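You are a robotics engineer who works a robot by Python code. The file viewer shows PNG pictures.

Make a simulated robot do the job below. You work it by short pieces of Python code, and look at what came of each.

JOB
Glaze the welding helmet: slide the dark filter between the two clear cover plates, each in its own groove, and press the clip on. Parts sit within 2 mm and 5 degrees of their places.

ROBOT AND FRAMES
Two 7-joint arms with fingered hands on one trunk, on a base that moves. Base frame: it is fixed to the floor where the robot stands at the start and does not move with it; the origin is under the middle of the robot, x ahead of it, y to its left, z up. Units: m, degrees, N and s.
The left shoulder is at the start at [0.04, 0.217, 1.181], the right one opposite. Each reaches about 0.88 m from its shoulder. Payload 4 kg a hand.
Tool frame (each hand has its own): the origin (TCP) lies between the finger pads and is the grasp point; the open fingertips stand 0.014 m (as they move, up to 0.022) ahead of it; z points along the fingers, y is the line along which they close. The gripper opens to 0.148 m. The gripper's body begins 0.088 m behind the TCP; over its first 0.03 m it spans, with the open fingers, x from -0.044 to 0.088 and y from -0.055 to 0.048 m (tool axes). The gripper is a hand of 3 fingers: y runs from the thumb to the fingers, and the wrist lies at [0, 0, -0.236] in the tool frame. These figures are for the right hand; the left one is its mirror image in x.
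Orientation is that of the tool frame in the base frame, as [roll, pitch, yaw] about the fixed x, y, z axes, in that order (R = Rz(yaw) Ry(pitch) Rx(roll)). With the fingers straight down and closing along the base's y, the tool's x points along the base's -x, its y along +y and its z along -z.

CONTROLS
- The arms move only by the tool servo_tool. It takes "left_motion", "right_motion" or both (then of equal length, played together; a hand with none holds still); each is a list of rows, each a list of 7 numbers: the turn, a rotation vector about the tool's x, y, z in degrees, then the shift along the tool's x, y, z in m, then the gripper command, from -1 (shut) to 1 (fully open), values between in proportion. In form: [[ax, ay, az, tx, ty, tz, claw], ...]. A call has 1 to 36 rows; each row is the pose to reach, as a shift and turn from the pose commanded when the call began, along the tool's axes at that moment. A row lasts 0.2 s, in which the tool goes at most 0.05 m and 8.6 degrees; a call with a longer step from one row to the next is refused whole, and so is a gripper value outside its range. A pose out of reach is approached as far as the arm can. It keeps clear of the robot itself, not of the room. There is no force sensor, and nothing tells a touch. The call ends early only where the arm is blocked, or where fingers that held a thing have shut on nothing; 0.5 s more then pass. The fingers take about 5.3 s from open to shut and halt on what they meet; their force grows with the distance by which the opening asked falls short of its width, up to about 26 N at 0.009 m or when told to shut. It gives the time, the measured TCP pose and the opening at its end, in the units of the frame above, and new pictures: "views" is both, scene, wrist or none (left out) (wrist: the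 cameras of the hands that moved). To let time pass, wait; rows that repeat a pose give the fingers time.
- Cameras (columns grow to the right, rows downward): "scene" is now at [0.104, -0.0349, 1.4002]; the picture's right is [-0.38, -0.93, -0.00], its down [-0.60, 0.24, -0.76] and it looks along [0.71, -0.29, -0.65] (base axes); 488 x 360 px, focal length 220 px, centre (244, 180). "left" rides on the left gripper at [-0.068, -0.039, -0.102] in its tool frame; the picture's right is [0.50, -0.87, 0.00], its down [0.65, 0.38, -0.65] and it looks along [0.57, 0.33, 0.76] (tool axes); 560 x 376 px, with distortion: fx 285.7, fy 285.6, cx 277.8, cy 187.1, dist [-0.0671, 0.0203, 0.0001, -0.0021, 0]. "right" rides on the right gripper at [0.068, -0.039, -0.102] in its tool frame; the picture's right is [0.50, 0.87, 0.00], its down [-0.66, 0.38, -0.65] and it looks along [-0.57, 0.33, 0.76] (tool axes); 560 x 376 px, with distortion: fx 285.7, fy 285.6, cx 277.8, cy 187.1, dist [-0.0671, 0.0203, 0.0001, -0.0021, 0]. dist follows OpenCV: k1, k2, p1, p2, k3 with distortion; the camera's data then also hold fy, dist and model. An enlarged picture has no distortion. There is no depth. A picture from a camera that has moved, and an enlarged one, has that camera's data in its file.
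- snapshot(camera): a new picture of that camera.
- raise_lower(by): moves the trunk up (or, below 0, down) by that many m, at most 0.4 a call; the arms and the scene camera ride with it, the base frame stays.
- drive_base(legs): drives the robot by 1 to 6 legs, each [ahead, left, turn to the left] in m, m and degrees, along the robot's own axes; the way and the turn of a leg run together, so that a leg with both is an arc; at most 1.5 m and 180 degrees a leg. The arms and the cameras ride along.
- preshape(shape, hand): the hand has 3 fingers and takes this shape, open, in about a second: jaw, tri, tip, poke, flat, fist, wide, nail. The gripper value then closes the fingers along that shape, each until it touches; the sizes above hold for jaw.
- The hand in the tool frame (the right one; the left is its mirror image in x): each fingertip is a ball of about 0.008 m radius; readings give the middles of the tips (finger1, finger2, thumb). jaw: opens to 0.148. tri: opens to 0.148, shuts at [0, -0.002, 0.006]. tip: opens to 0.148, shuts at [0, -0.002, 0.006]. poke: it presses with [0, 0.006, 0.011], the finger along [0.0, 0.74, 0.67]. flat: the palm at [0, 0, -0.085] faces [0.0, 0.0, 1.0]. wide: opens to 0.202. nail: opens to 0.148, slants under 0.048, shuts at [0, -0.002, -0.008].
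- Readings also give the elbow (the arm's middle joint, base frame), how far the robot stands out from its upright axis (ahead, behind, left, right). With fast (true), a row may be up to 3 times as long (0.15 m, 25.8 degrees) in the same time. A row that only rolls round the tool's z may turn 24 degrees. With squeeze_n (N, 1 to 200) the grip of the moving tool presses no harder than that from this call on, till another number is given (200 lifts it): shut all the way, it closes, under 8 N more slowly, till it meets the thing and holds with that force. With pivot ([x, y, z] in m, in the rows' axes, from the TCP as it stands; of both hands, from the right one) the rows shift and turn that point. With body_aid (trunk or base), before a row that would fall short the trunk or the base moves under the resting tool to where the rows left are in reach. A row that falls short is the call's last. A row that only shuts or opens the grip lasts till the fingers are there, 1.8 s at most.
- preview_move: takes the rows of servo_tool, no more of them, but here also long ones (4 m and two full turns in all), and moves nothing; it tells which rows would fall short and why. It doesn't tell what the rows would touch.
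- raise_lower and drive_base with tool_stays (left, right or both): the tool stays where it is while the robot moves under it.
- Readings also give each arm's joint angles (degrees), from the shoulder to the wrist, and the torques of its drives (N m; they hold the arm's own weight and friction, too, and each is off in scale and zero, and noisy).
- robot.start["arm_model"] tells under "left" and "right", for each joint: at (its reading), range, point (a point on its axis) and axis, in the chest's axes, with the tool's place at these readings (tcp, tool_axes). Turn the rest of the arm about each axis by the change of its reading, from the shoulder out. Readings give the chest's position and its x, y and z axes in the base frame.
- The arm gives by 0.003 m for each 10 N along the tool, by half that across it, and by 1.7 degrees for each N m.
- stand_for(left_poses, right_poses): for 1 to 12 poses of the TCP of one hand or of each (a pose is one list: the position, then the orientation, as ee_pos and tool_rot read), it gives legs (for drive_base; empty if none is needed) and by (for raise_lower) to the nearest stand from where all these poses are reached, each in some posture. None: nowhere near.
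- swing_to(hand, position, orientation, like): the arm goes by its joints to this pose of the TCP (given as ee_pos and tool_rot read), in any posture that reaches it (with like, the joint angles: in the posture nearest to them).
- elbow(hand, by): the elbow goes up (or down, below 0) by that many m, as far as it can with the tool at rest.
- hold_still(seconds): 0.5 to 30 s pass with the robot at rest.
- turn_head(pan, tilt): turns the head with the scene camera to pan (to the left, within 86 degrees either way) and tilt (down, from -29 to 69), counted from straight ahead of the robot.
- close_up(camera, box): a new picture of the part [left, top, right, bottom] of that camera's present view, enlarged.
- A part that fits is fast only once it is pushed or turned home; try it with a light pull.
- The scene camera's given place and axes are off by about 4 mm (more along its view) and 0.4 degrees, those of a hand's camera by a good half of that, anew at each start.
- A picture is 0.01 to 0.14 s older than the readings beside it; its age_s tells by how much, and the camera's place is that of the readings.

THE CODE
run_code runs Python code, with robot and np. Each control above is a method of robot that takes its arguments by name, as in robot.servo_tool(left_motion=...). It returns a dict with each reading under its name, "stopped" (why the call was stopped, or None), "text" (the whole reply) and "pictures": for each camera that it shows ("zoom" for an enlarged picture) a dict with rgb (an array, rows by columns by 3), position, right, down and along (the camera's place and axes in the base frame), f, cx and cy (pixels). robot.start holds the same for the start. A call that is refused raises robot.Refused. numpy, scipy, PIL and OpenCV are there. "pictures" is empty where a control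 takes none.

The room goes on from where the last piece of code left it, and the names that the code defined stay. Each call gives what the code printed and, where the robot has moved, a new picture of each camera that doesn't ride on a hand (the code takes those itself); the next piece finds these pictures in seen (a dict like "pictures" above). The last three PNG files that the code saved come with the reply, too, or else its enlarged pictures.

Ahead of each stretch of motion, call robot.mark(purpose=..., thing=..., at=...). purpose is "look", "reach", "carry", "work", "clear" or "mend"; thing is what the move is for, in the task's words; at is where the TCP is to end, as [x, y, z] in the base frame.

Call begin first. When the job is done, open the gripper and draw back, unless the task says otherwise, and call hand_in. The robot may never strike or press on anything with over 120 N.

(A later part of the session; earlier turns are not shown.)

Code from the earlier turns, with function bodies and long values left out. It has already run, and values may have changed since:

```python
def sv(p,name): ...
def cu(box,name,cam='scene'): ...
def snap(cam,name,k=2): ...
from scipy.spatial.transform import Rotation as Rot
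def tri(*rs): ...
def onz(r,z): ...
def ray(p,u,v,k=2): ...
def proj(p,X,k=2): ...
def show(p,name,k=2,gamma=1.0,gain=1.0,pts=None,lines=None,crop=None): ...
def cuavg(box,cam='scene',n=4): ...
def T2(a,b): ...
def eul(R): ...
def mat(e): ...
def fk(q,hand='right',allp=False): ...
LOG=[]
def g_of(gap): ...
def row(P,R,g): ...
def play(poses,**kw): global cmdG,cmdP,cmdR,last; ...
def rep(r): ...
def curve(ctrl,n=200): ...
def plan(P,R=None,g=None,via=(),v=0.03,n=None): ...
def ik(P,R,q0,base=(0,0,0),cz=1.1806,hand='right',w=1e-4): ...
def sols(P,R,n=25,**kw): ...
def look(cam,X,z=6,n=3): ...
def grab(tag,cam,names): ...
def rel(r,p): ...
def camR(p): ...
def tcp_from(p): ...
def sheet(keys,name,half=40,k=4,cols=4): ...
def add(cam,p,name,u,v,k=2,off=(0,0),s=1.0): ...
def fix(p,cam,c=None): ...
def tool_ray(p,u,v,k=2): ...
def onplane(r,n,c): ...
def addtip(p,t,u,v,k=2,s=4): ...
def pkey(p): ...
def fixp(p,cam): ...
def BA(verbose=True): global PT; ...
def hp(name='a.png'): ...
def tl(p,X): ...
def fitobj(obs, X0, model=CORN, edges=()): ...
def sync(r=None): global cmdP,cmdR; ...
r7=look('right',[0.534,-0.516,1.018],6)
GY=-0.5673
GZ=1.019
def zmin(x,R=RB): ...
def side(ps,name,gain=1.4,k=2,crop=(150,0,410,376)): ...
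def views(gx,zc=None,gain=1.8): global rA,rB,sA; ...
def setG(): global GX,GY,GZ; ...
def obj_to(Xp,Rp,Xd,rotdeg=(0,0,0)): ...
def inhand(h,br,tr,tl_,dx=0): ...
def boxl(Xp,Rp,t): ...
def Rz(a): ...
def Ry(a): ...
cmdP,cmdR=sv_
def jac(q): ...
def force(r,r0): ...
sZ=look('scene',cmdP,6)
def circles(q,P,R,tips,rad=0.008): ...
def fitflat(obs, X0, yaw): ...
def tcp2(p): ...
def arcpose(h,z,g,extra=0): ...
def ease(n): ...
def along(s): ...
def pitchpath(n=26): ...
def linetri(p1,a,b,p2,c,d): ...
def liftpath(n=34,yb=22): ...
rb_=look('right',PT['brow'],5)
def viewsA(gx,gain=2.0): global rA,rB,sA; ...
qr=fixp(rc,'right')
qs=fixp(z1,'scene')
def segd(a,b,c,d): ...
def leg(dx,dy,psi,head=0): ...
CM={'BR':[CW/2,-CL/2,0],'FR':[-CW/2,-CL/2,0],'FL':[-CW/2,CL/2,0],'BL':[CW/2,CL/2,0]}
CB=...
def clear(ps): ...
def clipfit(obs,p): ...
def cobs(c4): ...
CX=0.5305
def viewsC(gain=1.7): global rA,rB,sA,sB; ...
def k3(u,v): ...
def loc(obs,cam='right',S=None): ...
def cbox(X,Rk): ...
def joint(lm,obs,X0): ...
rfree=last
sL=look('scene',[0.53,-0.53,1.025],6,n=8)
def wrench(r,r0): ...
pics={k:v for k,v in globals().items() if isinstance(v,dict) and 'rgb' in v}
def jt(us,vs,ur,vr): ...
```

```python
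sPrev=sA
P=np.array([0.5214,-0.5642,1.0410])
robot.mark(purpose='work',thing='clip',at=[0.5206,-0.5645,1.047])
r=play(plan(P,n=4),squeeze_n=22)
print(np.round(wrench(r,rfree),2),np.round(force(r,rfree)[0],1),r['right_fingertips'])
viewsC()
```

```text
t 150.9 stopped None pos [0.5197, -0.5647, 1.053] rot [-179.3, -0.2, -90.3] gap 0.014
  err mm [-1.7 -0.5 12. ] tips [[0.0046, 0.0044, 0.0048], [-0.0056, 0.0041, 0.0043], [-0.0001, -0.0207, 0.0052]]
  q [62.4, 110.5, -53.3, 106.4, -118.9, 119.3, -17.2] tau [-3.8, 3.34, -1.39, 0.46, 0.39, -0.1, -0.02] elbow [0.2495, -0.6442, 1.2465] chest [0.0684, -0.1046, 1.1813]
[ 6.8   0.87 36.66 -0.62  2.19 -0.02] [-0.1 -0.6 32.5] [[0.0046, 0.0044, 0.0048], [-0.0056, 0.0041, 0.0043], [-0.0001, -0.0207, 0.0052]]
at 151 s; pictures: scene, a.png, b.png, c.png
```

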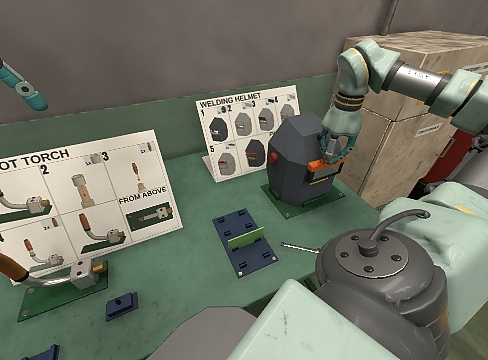

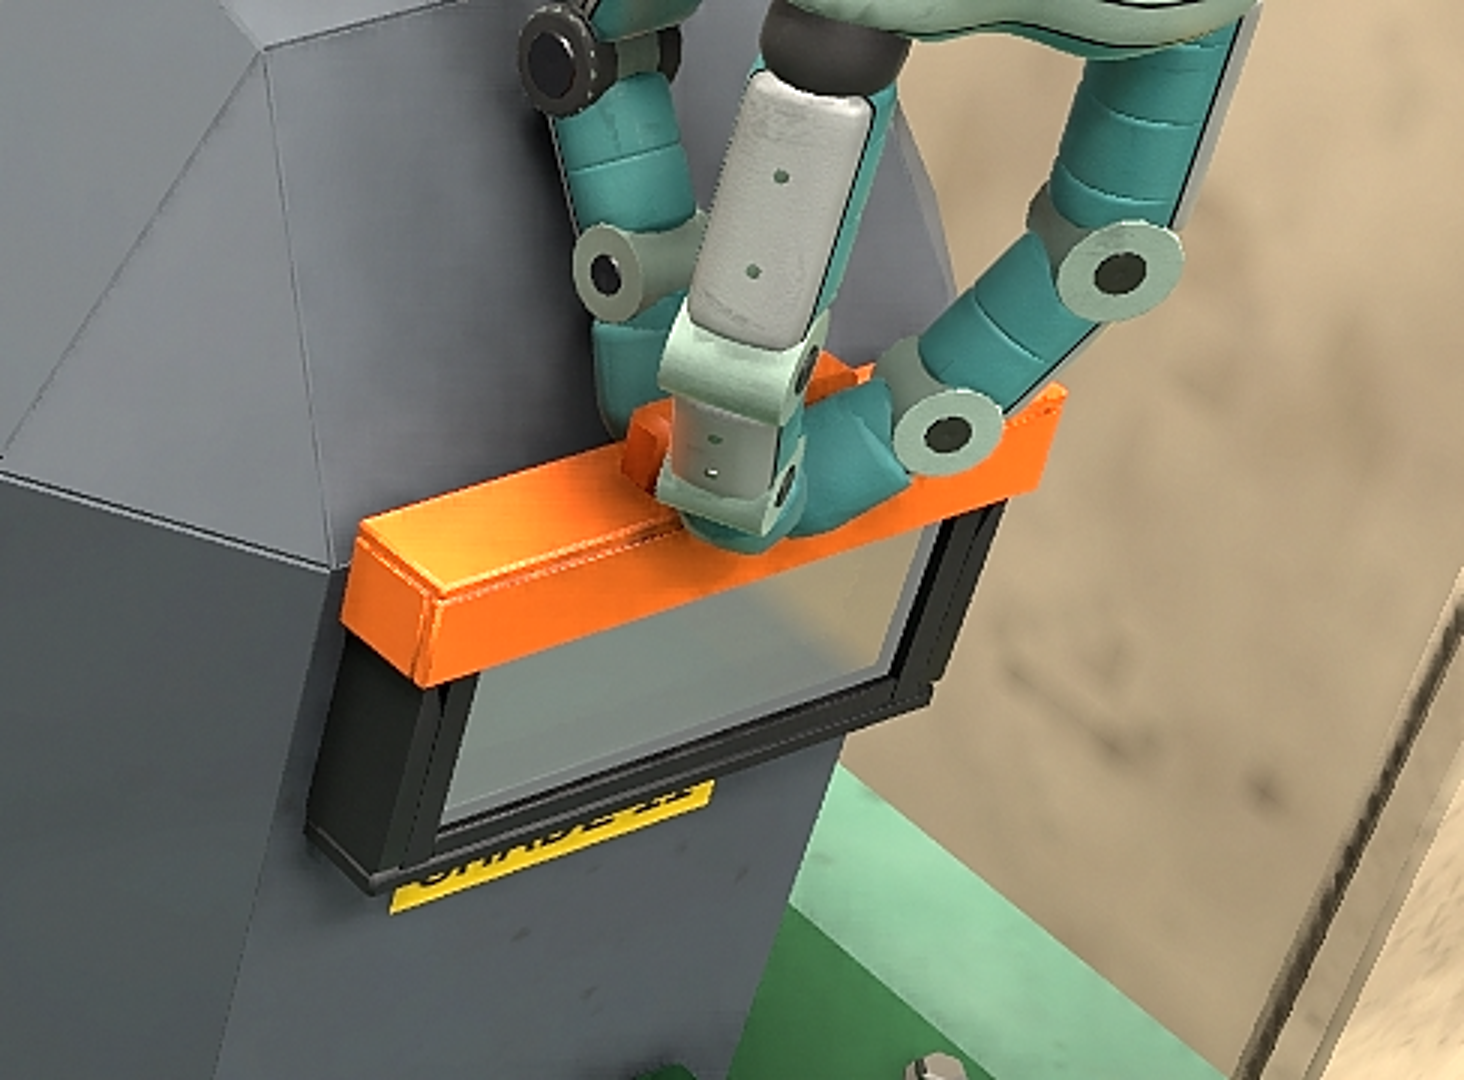

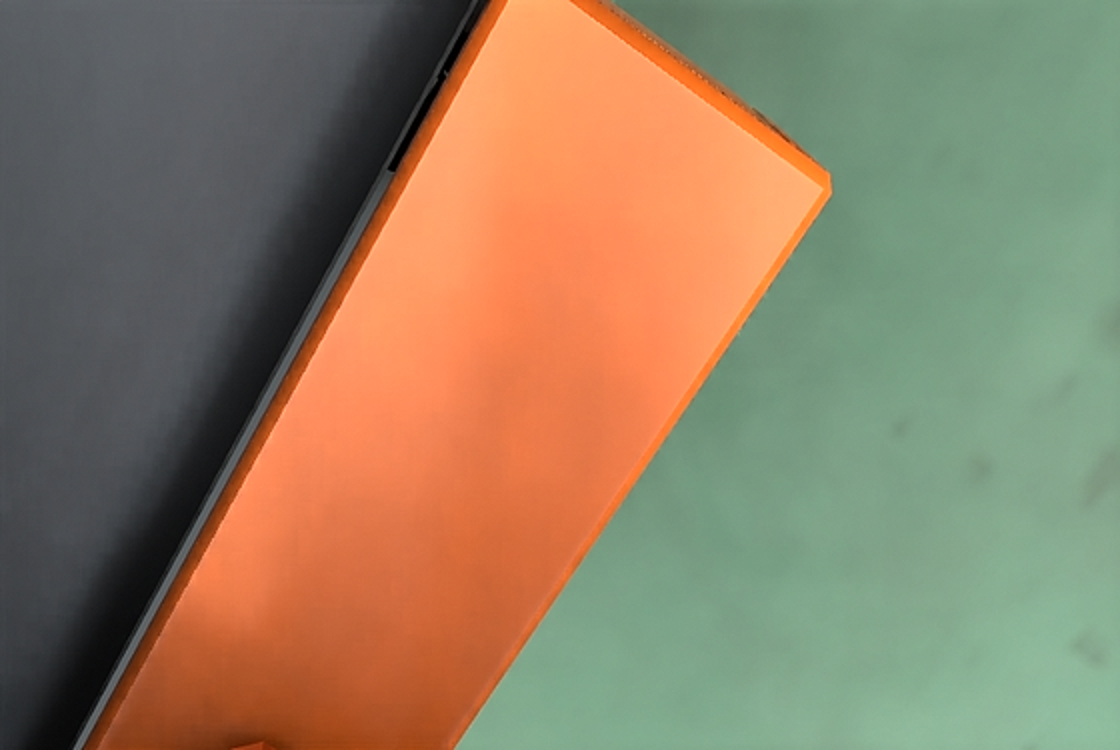

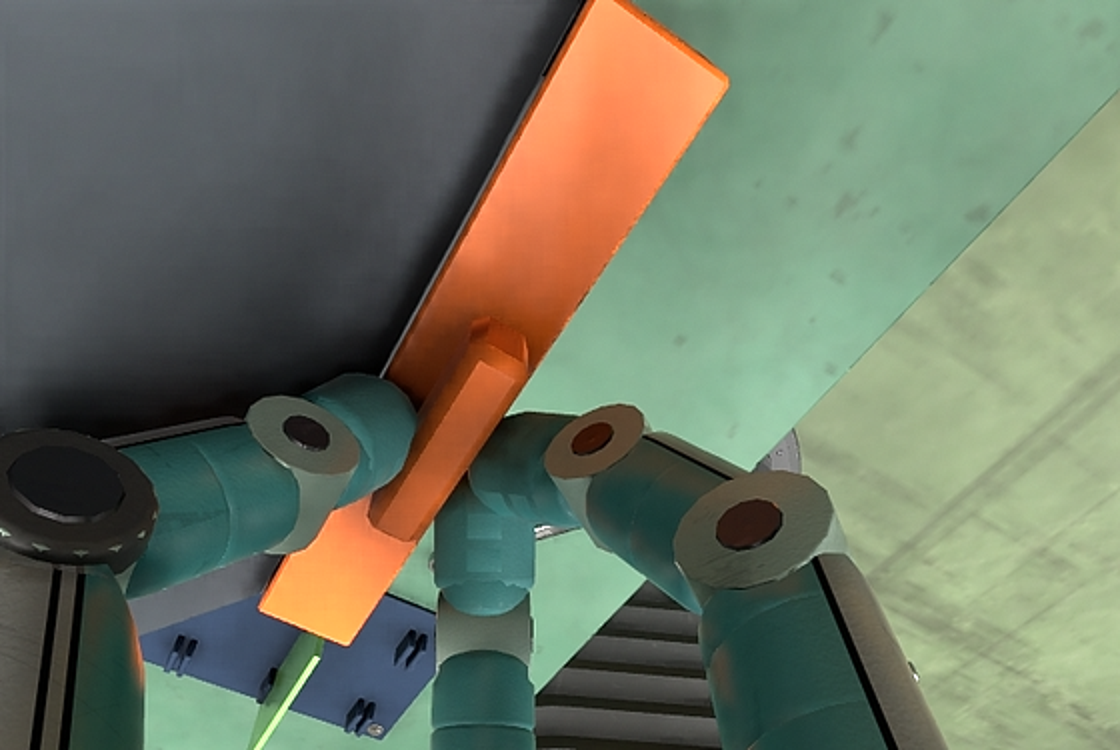

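```python
s1=cuavg([205,133,286.3,193],'scene',12)
show(s1,'a.png',k=3,gain=1.1)
show(s1,'b.png',k=8,gain=1.1,crop=(400,800,1700,2300))
show(s1,'c.png',k=8,gain=1.1,crop=(1800,200,3300,1800))
```

```text
at 151 s; pictures: a.png, b.png, c.png
```

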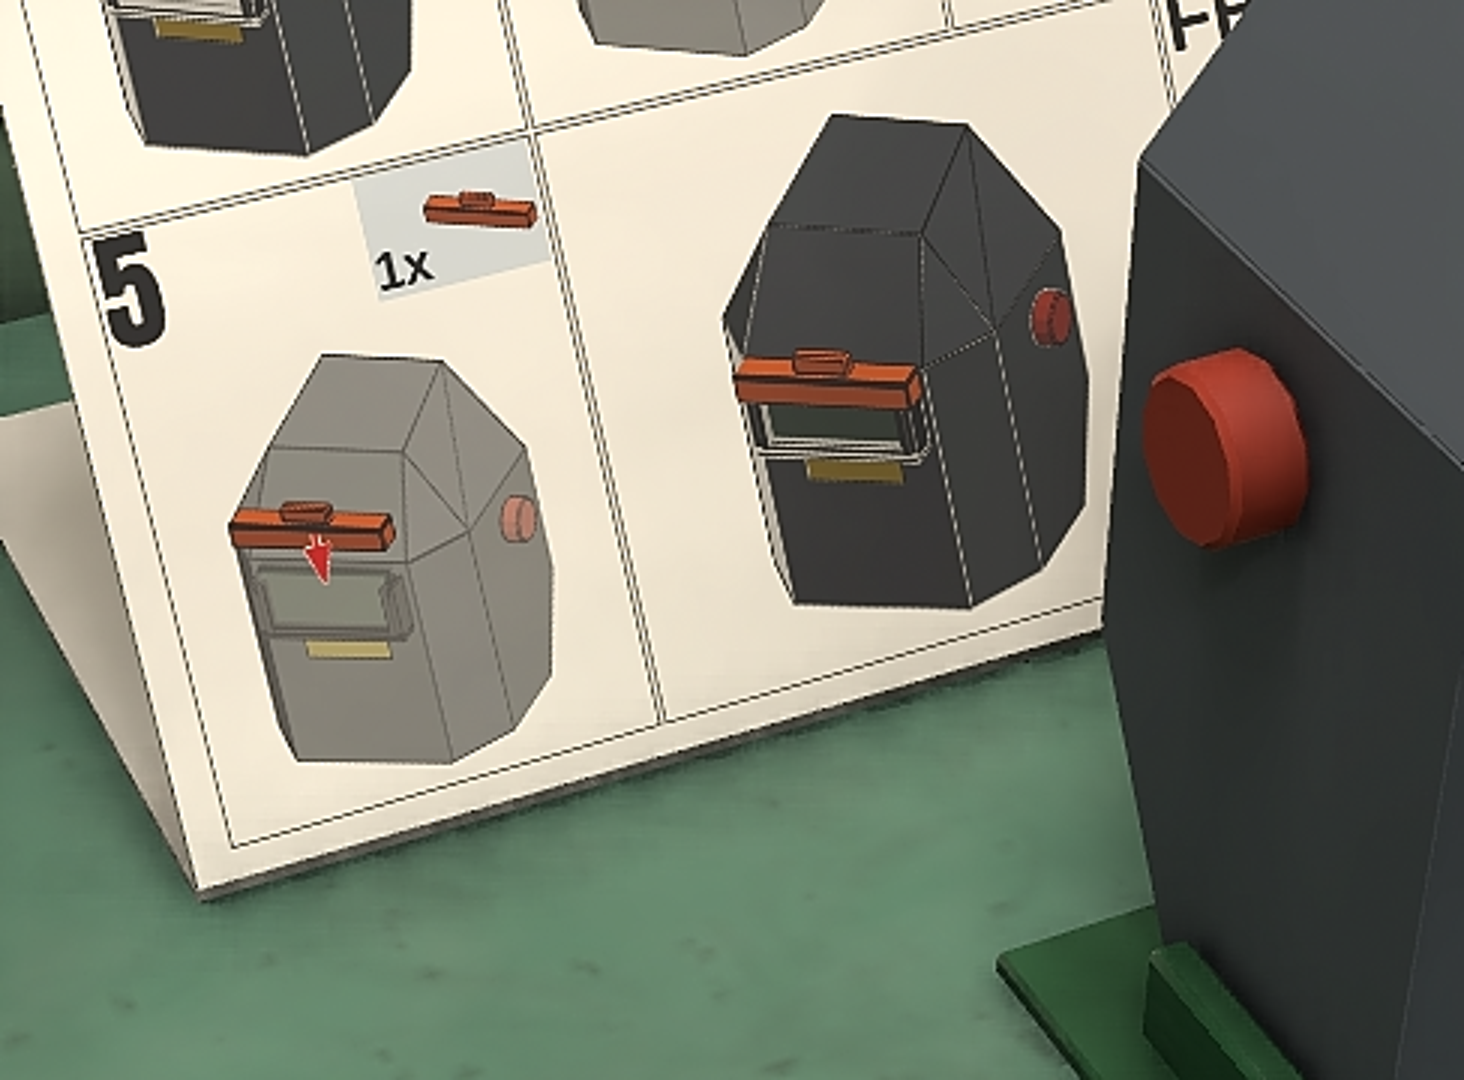

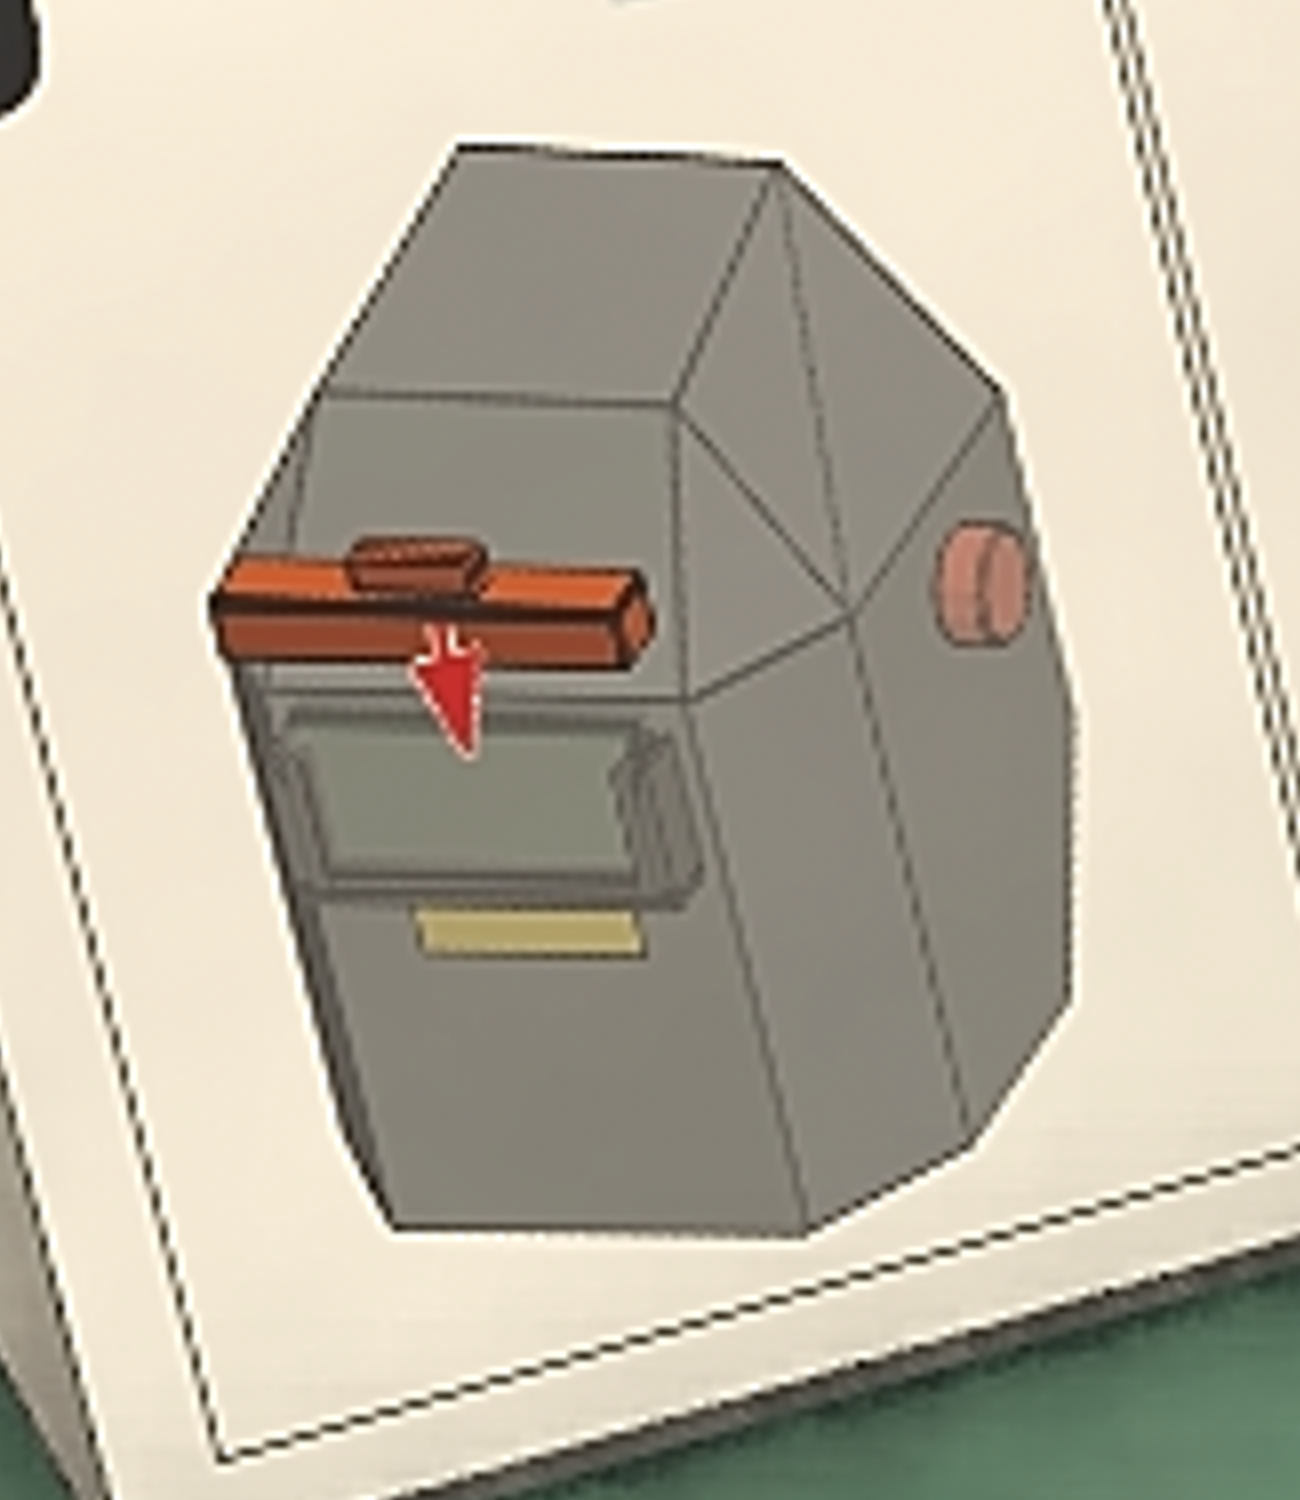

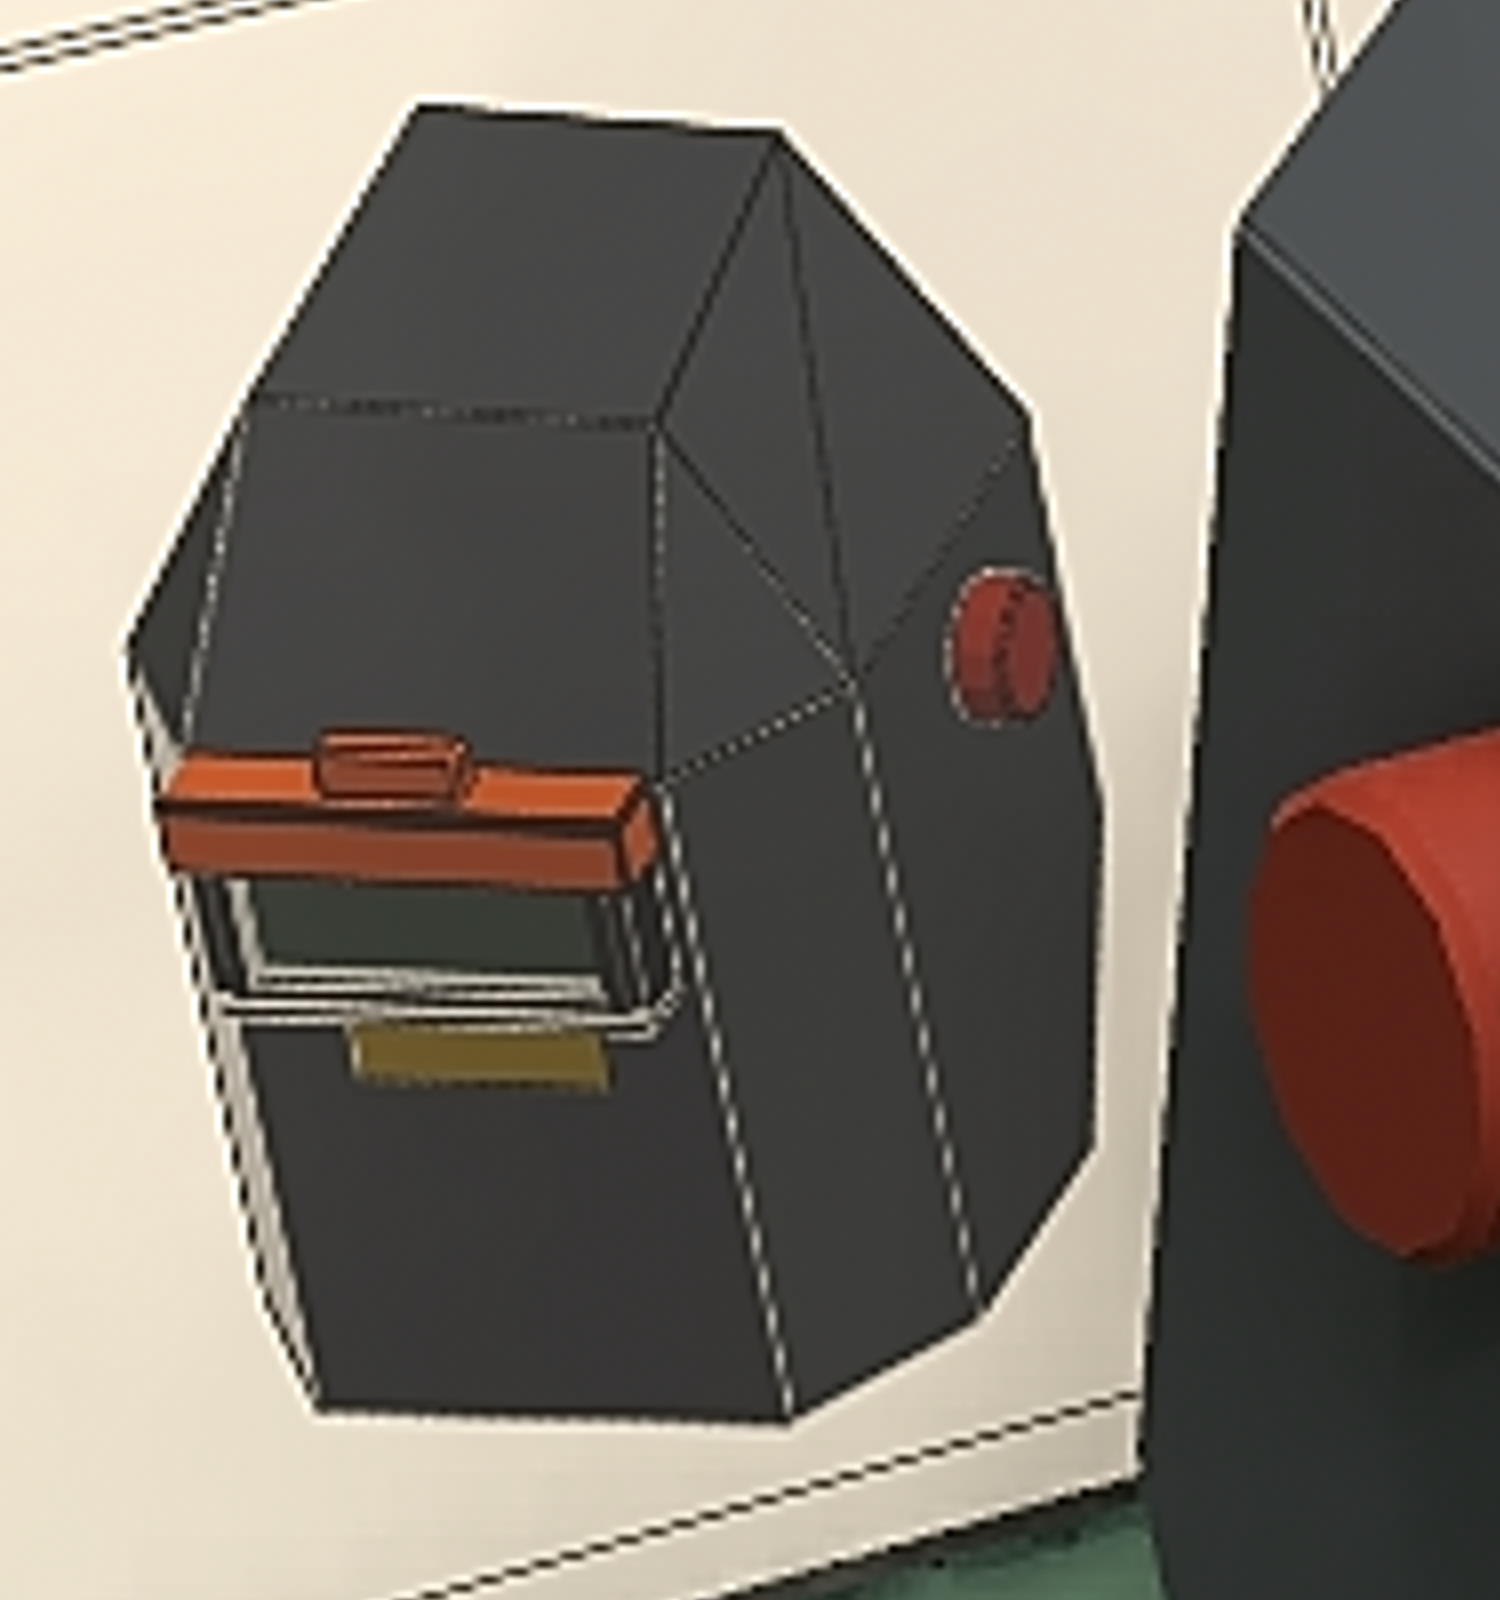

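```python
h1=cuavg([260,0,353.4,62.7],'right',10); h2=cuavg([320,0,413.4,62.7],'right',10)
print(CB)
show(h1,'a.png',k=2,gain=2.5,gamma=0.6); show(h2,'b.png',k=2,gain=1.6)
h3=look('right',[0.5305,GY+0.063,1.039],6,10); show(h3,'c.png',k=2,gain=1.6)
```

```text
[150, 0, 450, 260]
at 151 s; pictures: a.png, b.png, c.png
```

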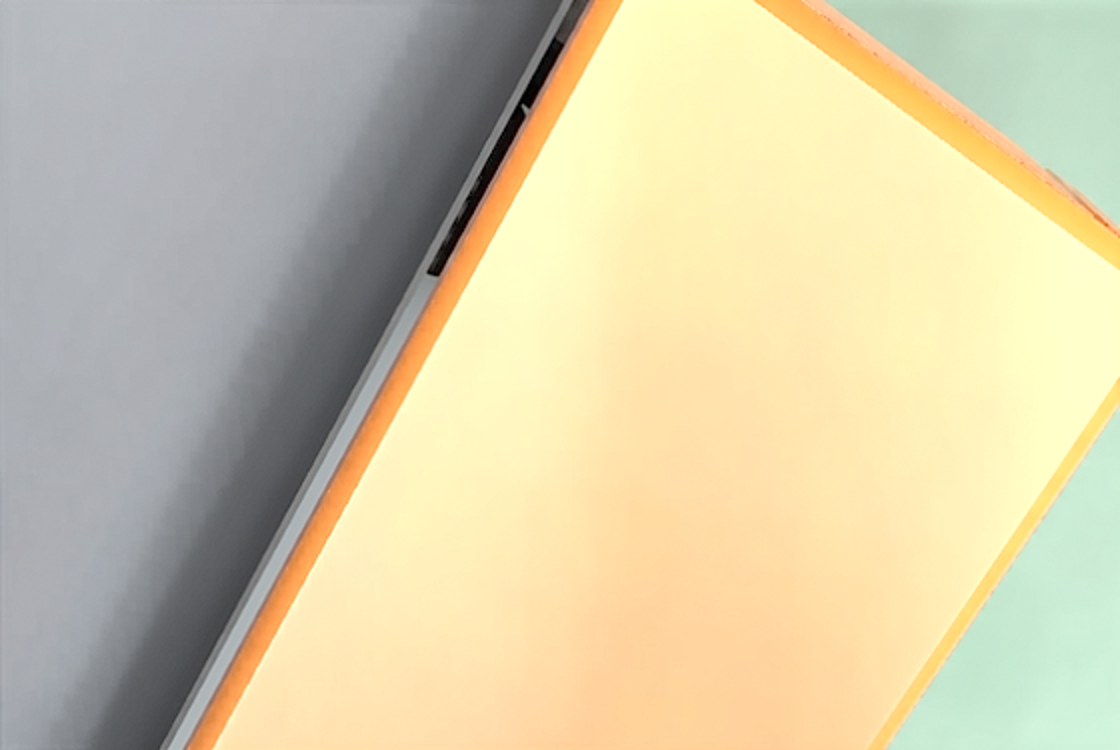

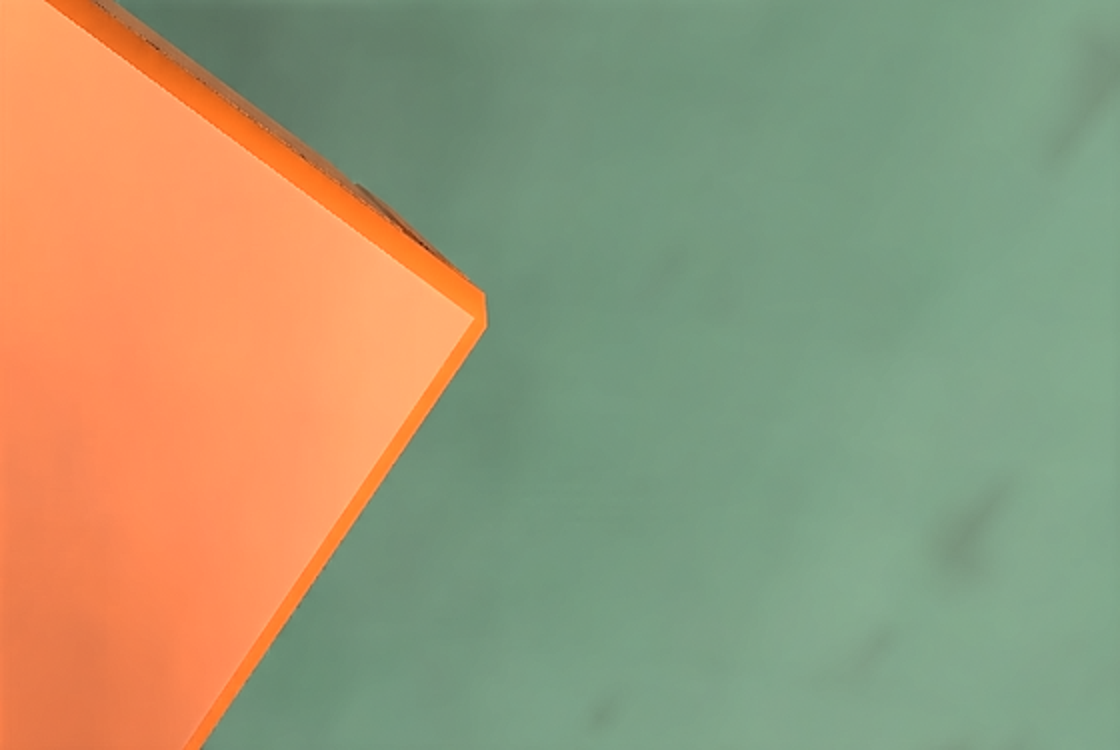

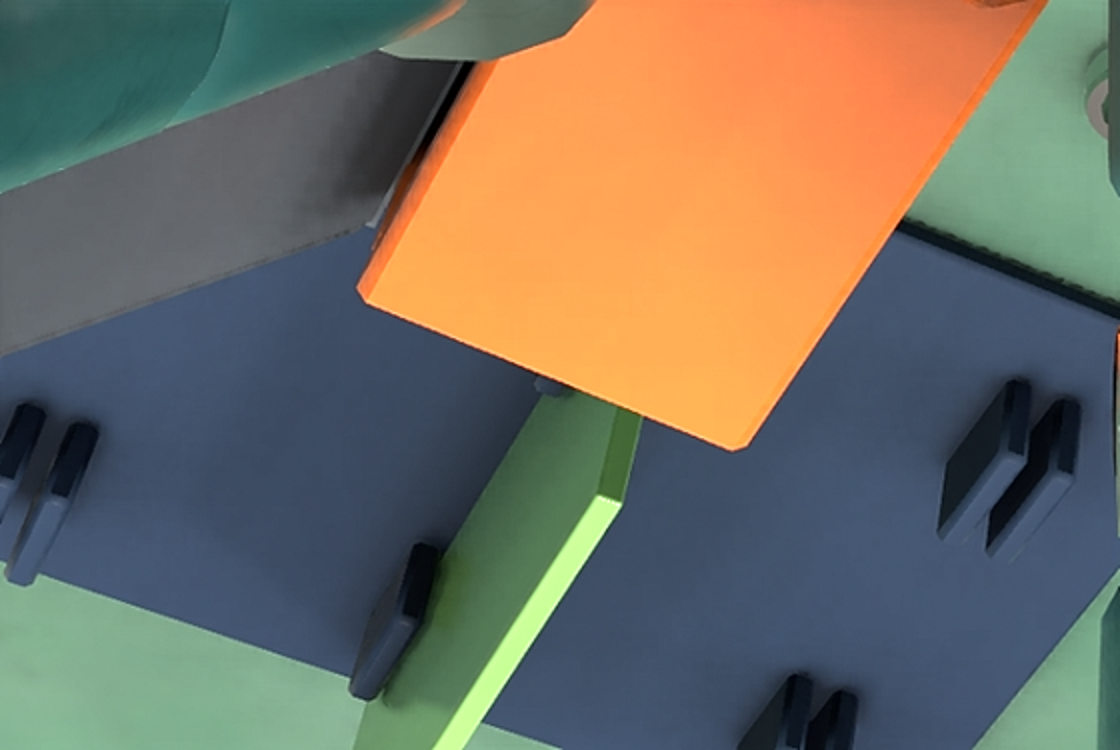

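```python
sX=look('scene',[0.53,GY,1.03],6,n=12)
loc([(sX,'brow',*k3(331,569)),(sX,'crest',*k3(262,48)),(sX,'r4b+',*k3(402,866))],'scene')
PT['Rwall_in']=np.array([0.5405,-0.6269,1.0207])
lm=[(h3,'brow',370,226),(h1,'Rr1-',523,105),(h1,'Rwall_in',557,40),(rB,'boltL',377,730),(h3,'gTR',612,503)]
ob=[(h2,'right','FR',474,318),(h3,'right','BL',369,303),(h3,'right','FL',734,449),(h1,'right','BL','BR',622,0),(h1,'right','BL','BR',213,749),(h2,'right','FR','BR',45,0),(h2,'right','FR','FL',182,749)]
os_=[(sX,'scene',n,*k3(u,v)) for n,u,v in [('BL',364,521),('FL',444,590),('bBL',341,620),('bFL',424,689),('bFR',1037,488)]]
X,Rk=joint(lm,ob,[CX,GY,1.039]); X,Rk=joint(lm,ob+os_,[CX,GY,1.039])
fr=lambda y,x0,x1:[[x0,y,0.979],[x0,y,GZ],[x1,y,GZ],[x1,y,0.979]]
cl=[X+Rk@np.array(CM[n]) for n in ['BR','BL','FL','FR','bFR','bFL','bBL']]
L=[fr(-0.5096,0.523,0.5422),fr(-0.6294,0.5226,0.5418),cl]
q=fixp(sX,'scene')
show(q,'a.png',k=10,gain=2.0,gamma=0.7,crop=(900,1600,1900,3050),lines=L)
show(q,'b.png',k=10,gain=2.0,gamma=0.7,crop=(2800,1100,3800,2500),lines=L)
show(fixp(h3,'right'),'c.png',k=6,gain=2.0,gamma=0.7,crop=(900,100,1900,1100),pts=[PT['brow'],PT['wallback_in'],PT['wallback_out'],X+Rk@CM['bBL']])
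```

```text
pose corr [-0.3208 -0.3188  0.2165  0.0123 -0.0262 -0.0636] res [0.9 0.9 0.8]
rel [ 0.8431  0.6435 16.3823] rot [ 1.1271  1.5619 -0.2911] pose [-2.1724 -1.0684  0.5447 -0.122   0.0752 -0.1097] rms 1.133335212446948 in tool [ 0.0046 -0.0106  0.0138]
rel [ 1.0111  0.0726 18.143 ] rot [0.1486 2.4868 0.0558] pose [-2.0143 -0.9336  0.1399 -0.1064  0.0835 -0.1499] rms 1.3963666256363358 in tool [ 0.0049 -0.0108  0.0125]
at 151 s; pictures: a.png, b.png, c.png
```

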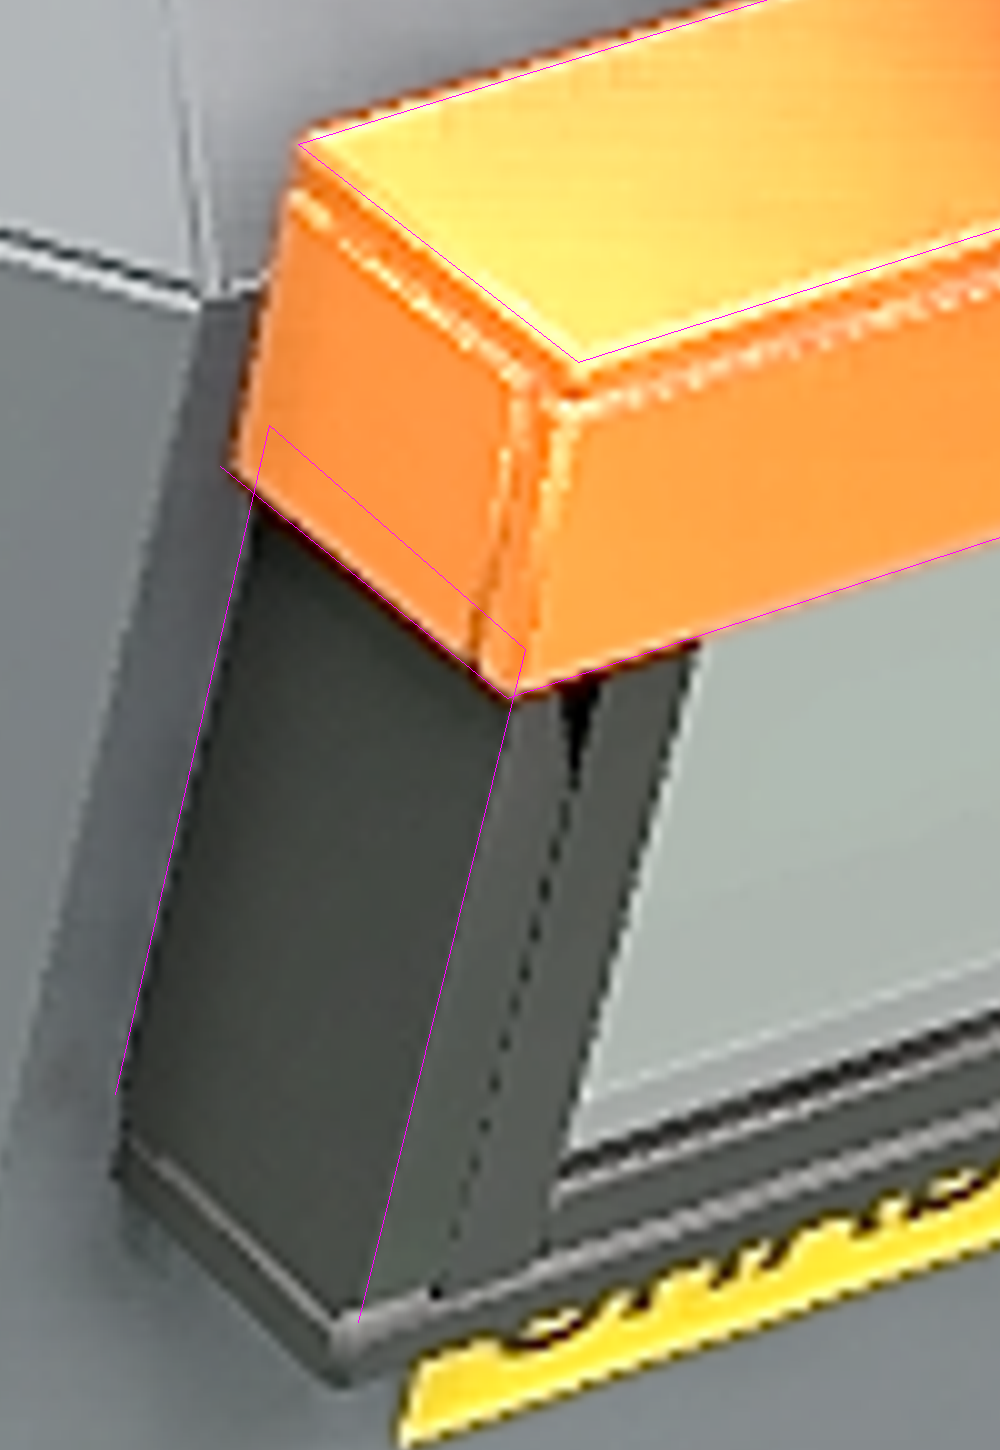

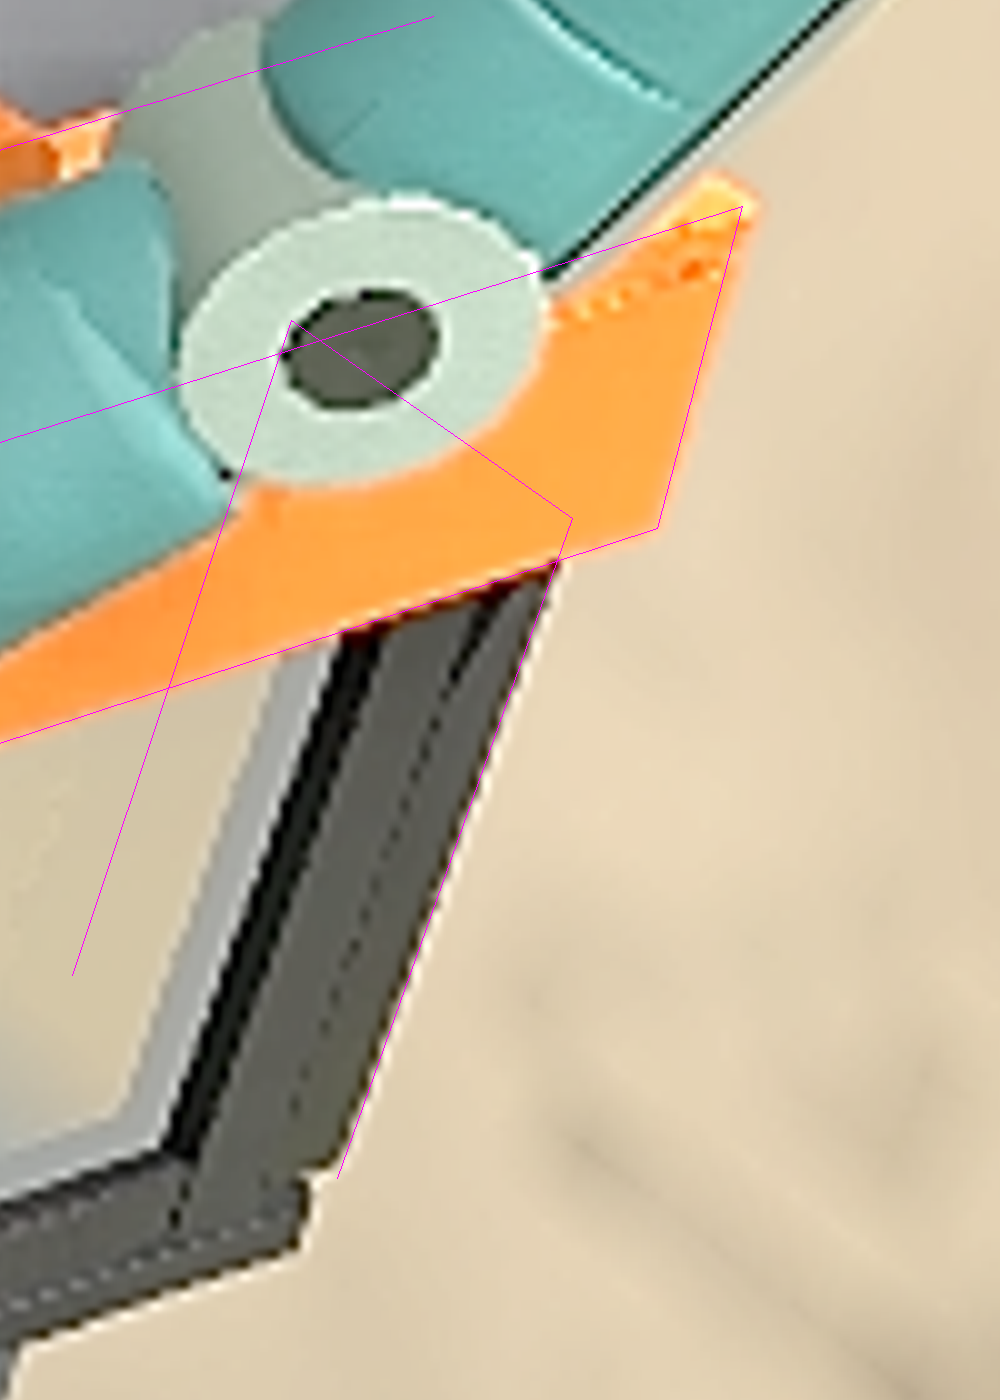

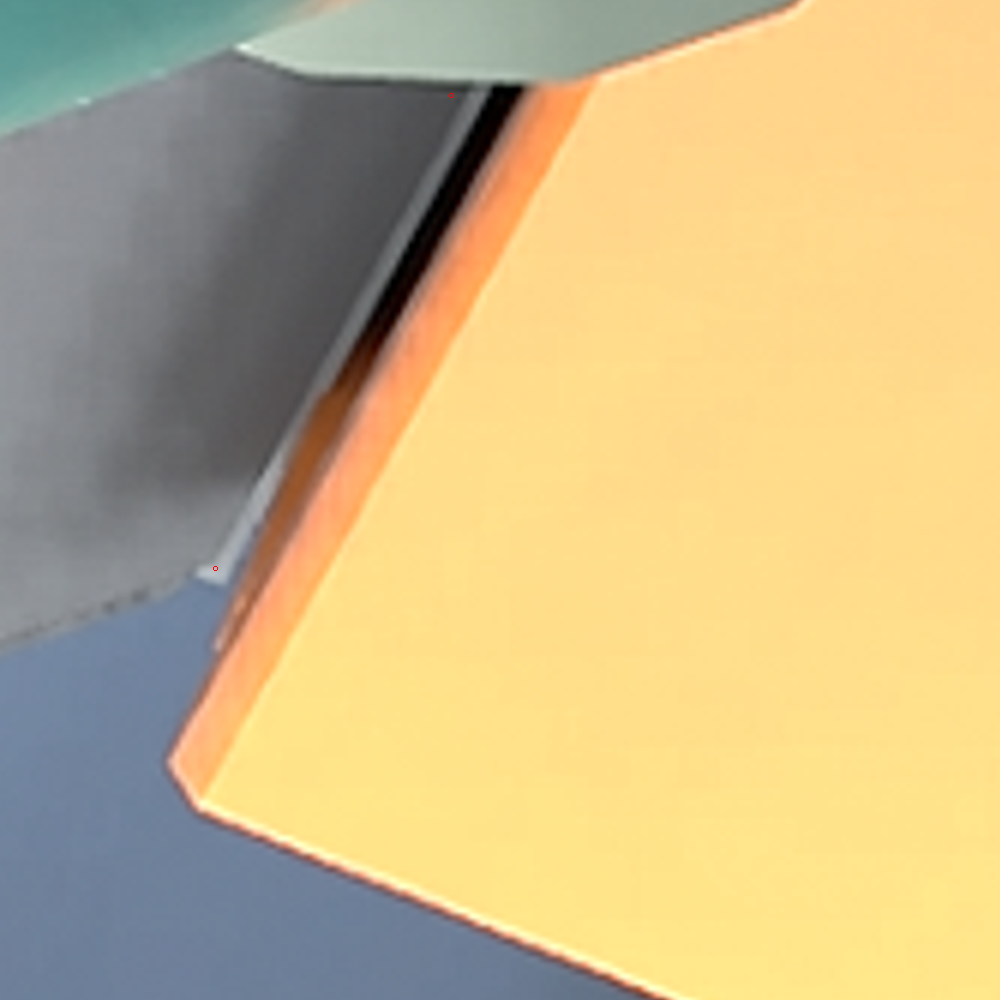

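```python
D=Rot.from_rotvec(np.radians([0,-1.3,0])).as_matrix()
P0=np.array([0.5214,-0.5641,1.0540]); piv=np.array([0.0106,-0.005,-0.014])
P=P0+piv-D@piv+[-0.0010,0,0]
robot.mark(purpose='mend',thing='clip',at=[float(v) for v in P])
R1=D@cmdR; Rm=Rot.from_rotvec(np.radians([0,-0.6,0])).as_matrix()@cmdR
poses=[(np.array([0.5214,-0.5642,1.045]),cmdR,-1),(np.array([0.5212,-0.5641,1.051]),cmdR,-1),((P+P0)/2,Rm,-1),(P,R1,-1)]
r=play(poses,squeeze_n=16); rfree2=r
print(np.round(wrench(r,rfree),2),np.round(force(r,rfree)[0],1))
def views3():
    global h1,h2,h3,sX,rB
    h1=cuavg([260,0,353.4,62.7],'right',6); h2=cuavg([320,0,413.4,62.7],'right',6); h3=look('right',[0.5305,GY+0.063,1.039],6,6); rB=cuavg(CB,'right'); sX=look('scene',[0.53,GY,1.03],6,n=8)
    show(h1,'a.png',k=2,gain=2.0,gamma=0.7); show(h2,'b.png',k=2,gain=1.6); show(h3,'c.png',k=2,gain=1.8,gamma=0.8)
views3()
```

```text
t 152.3 stopped None pos [0.5186, -0.5636, 1.0531] rot [-178.7, 0.1, -90.2] gap 0.0136
  err mm [-1.4851  0.5    -0.6559] tips [[0.0046, 0.0044, 0.0048], [-0.005, 0.0036, 0.006], [-0.0002, -0.0201, 0.0052]]
  q [63.1, 111.4, -53.2, 107.6, -118.3, 118.8, -16.8] tau [1.87, 8.06, 8.98, -0.87, -0.05, -0.08, -0.06] elbow [0.2454, -0.6457, 1.252] chest [0.0725, -0.1073, 1.1806]
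[ 1.45 -0.02  0.21 -0.04  0.33 -0.04] [ 0.2 -0.1 -0.4]
at 152 s; pictures: scene, a.png, b.png, c.png
```

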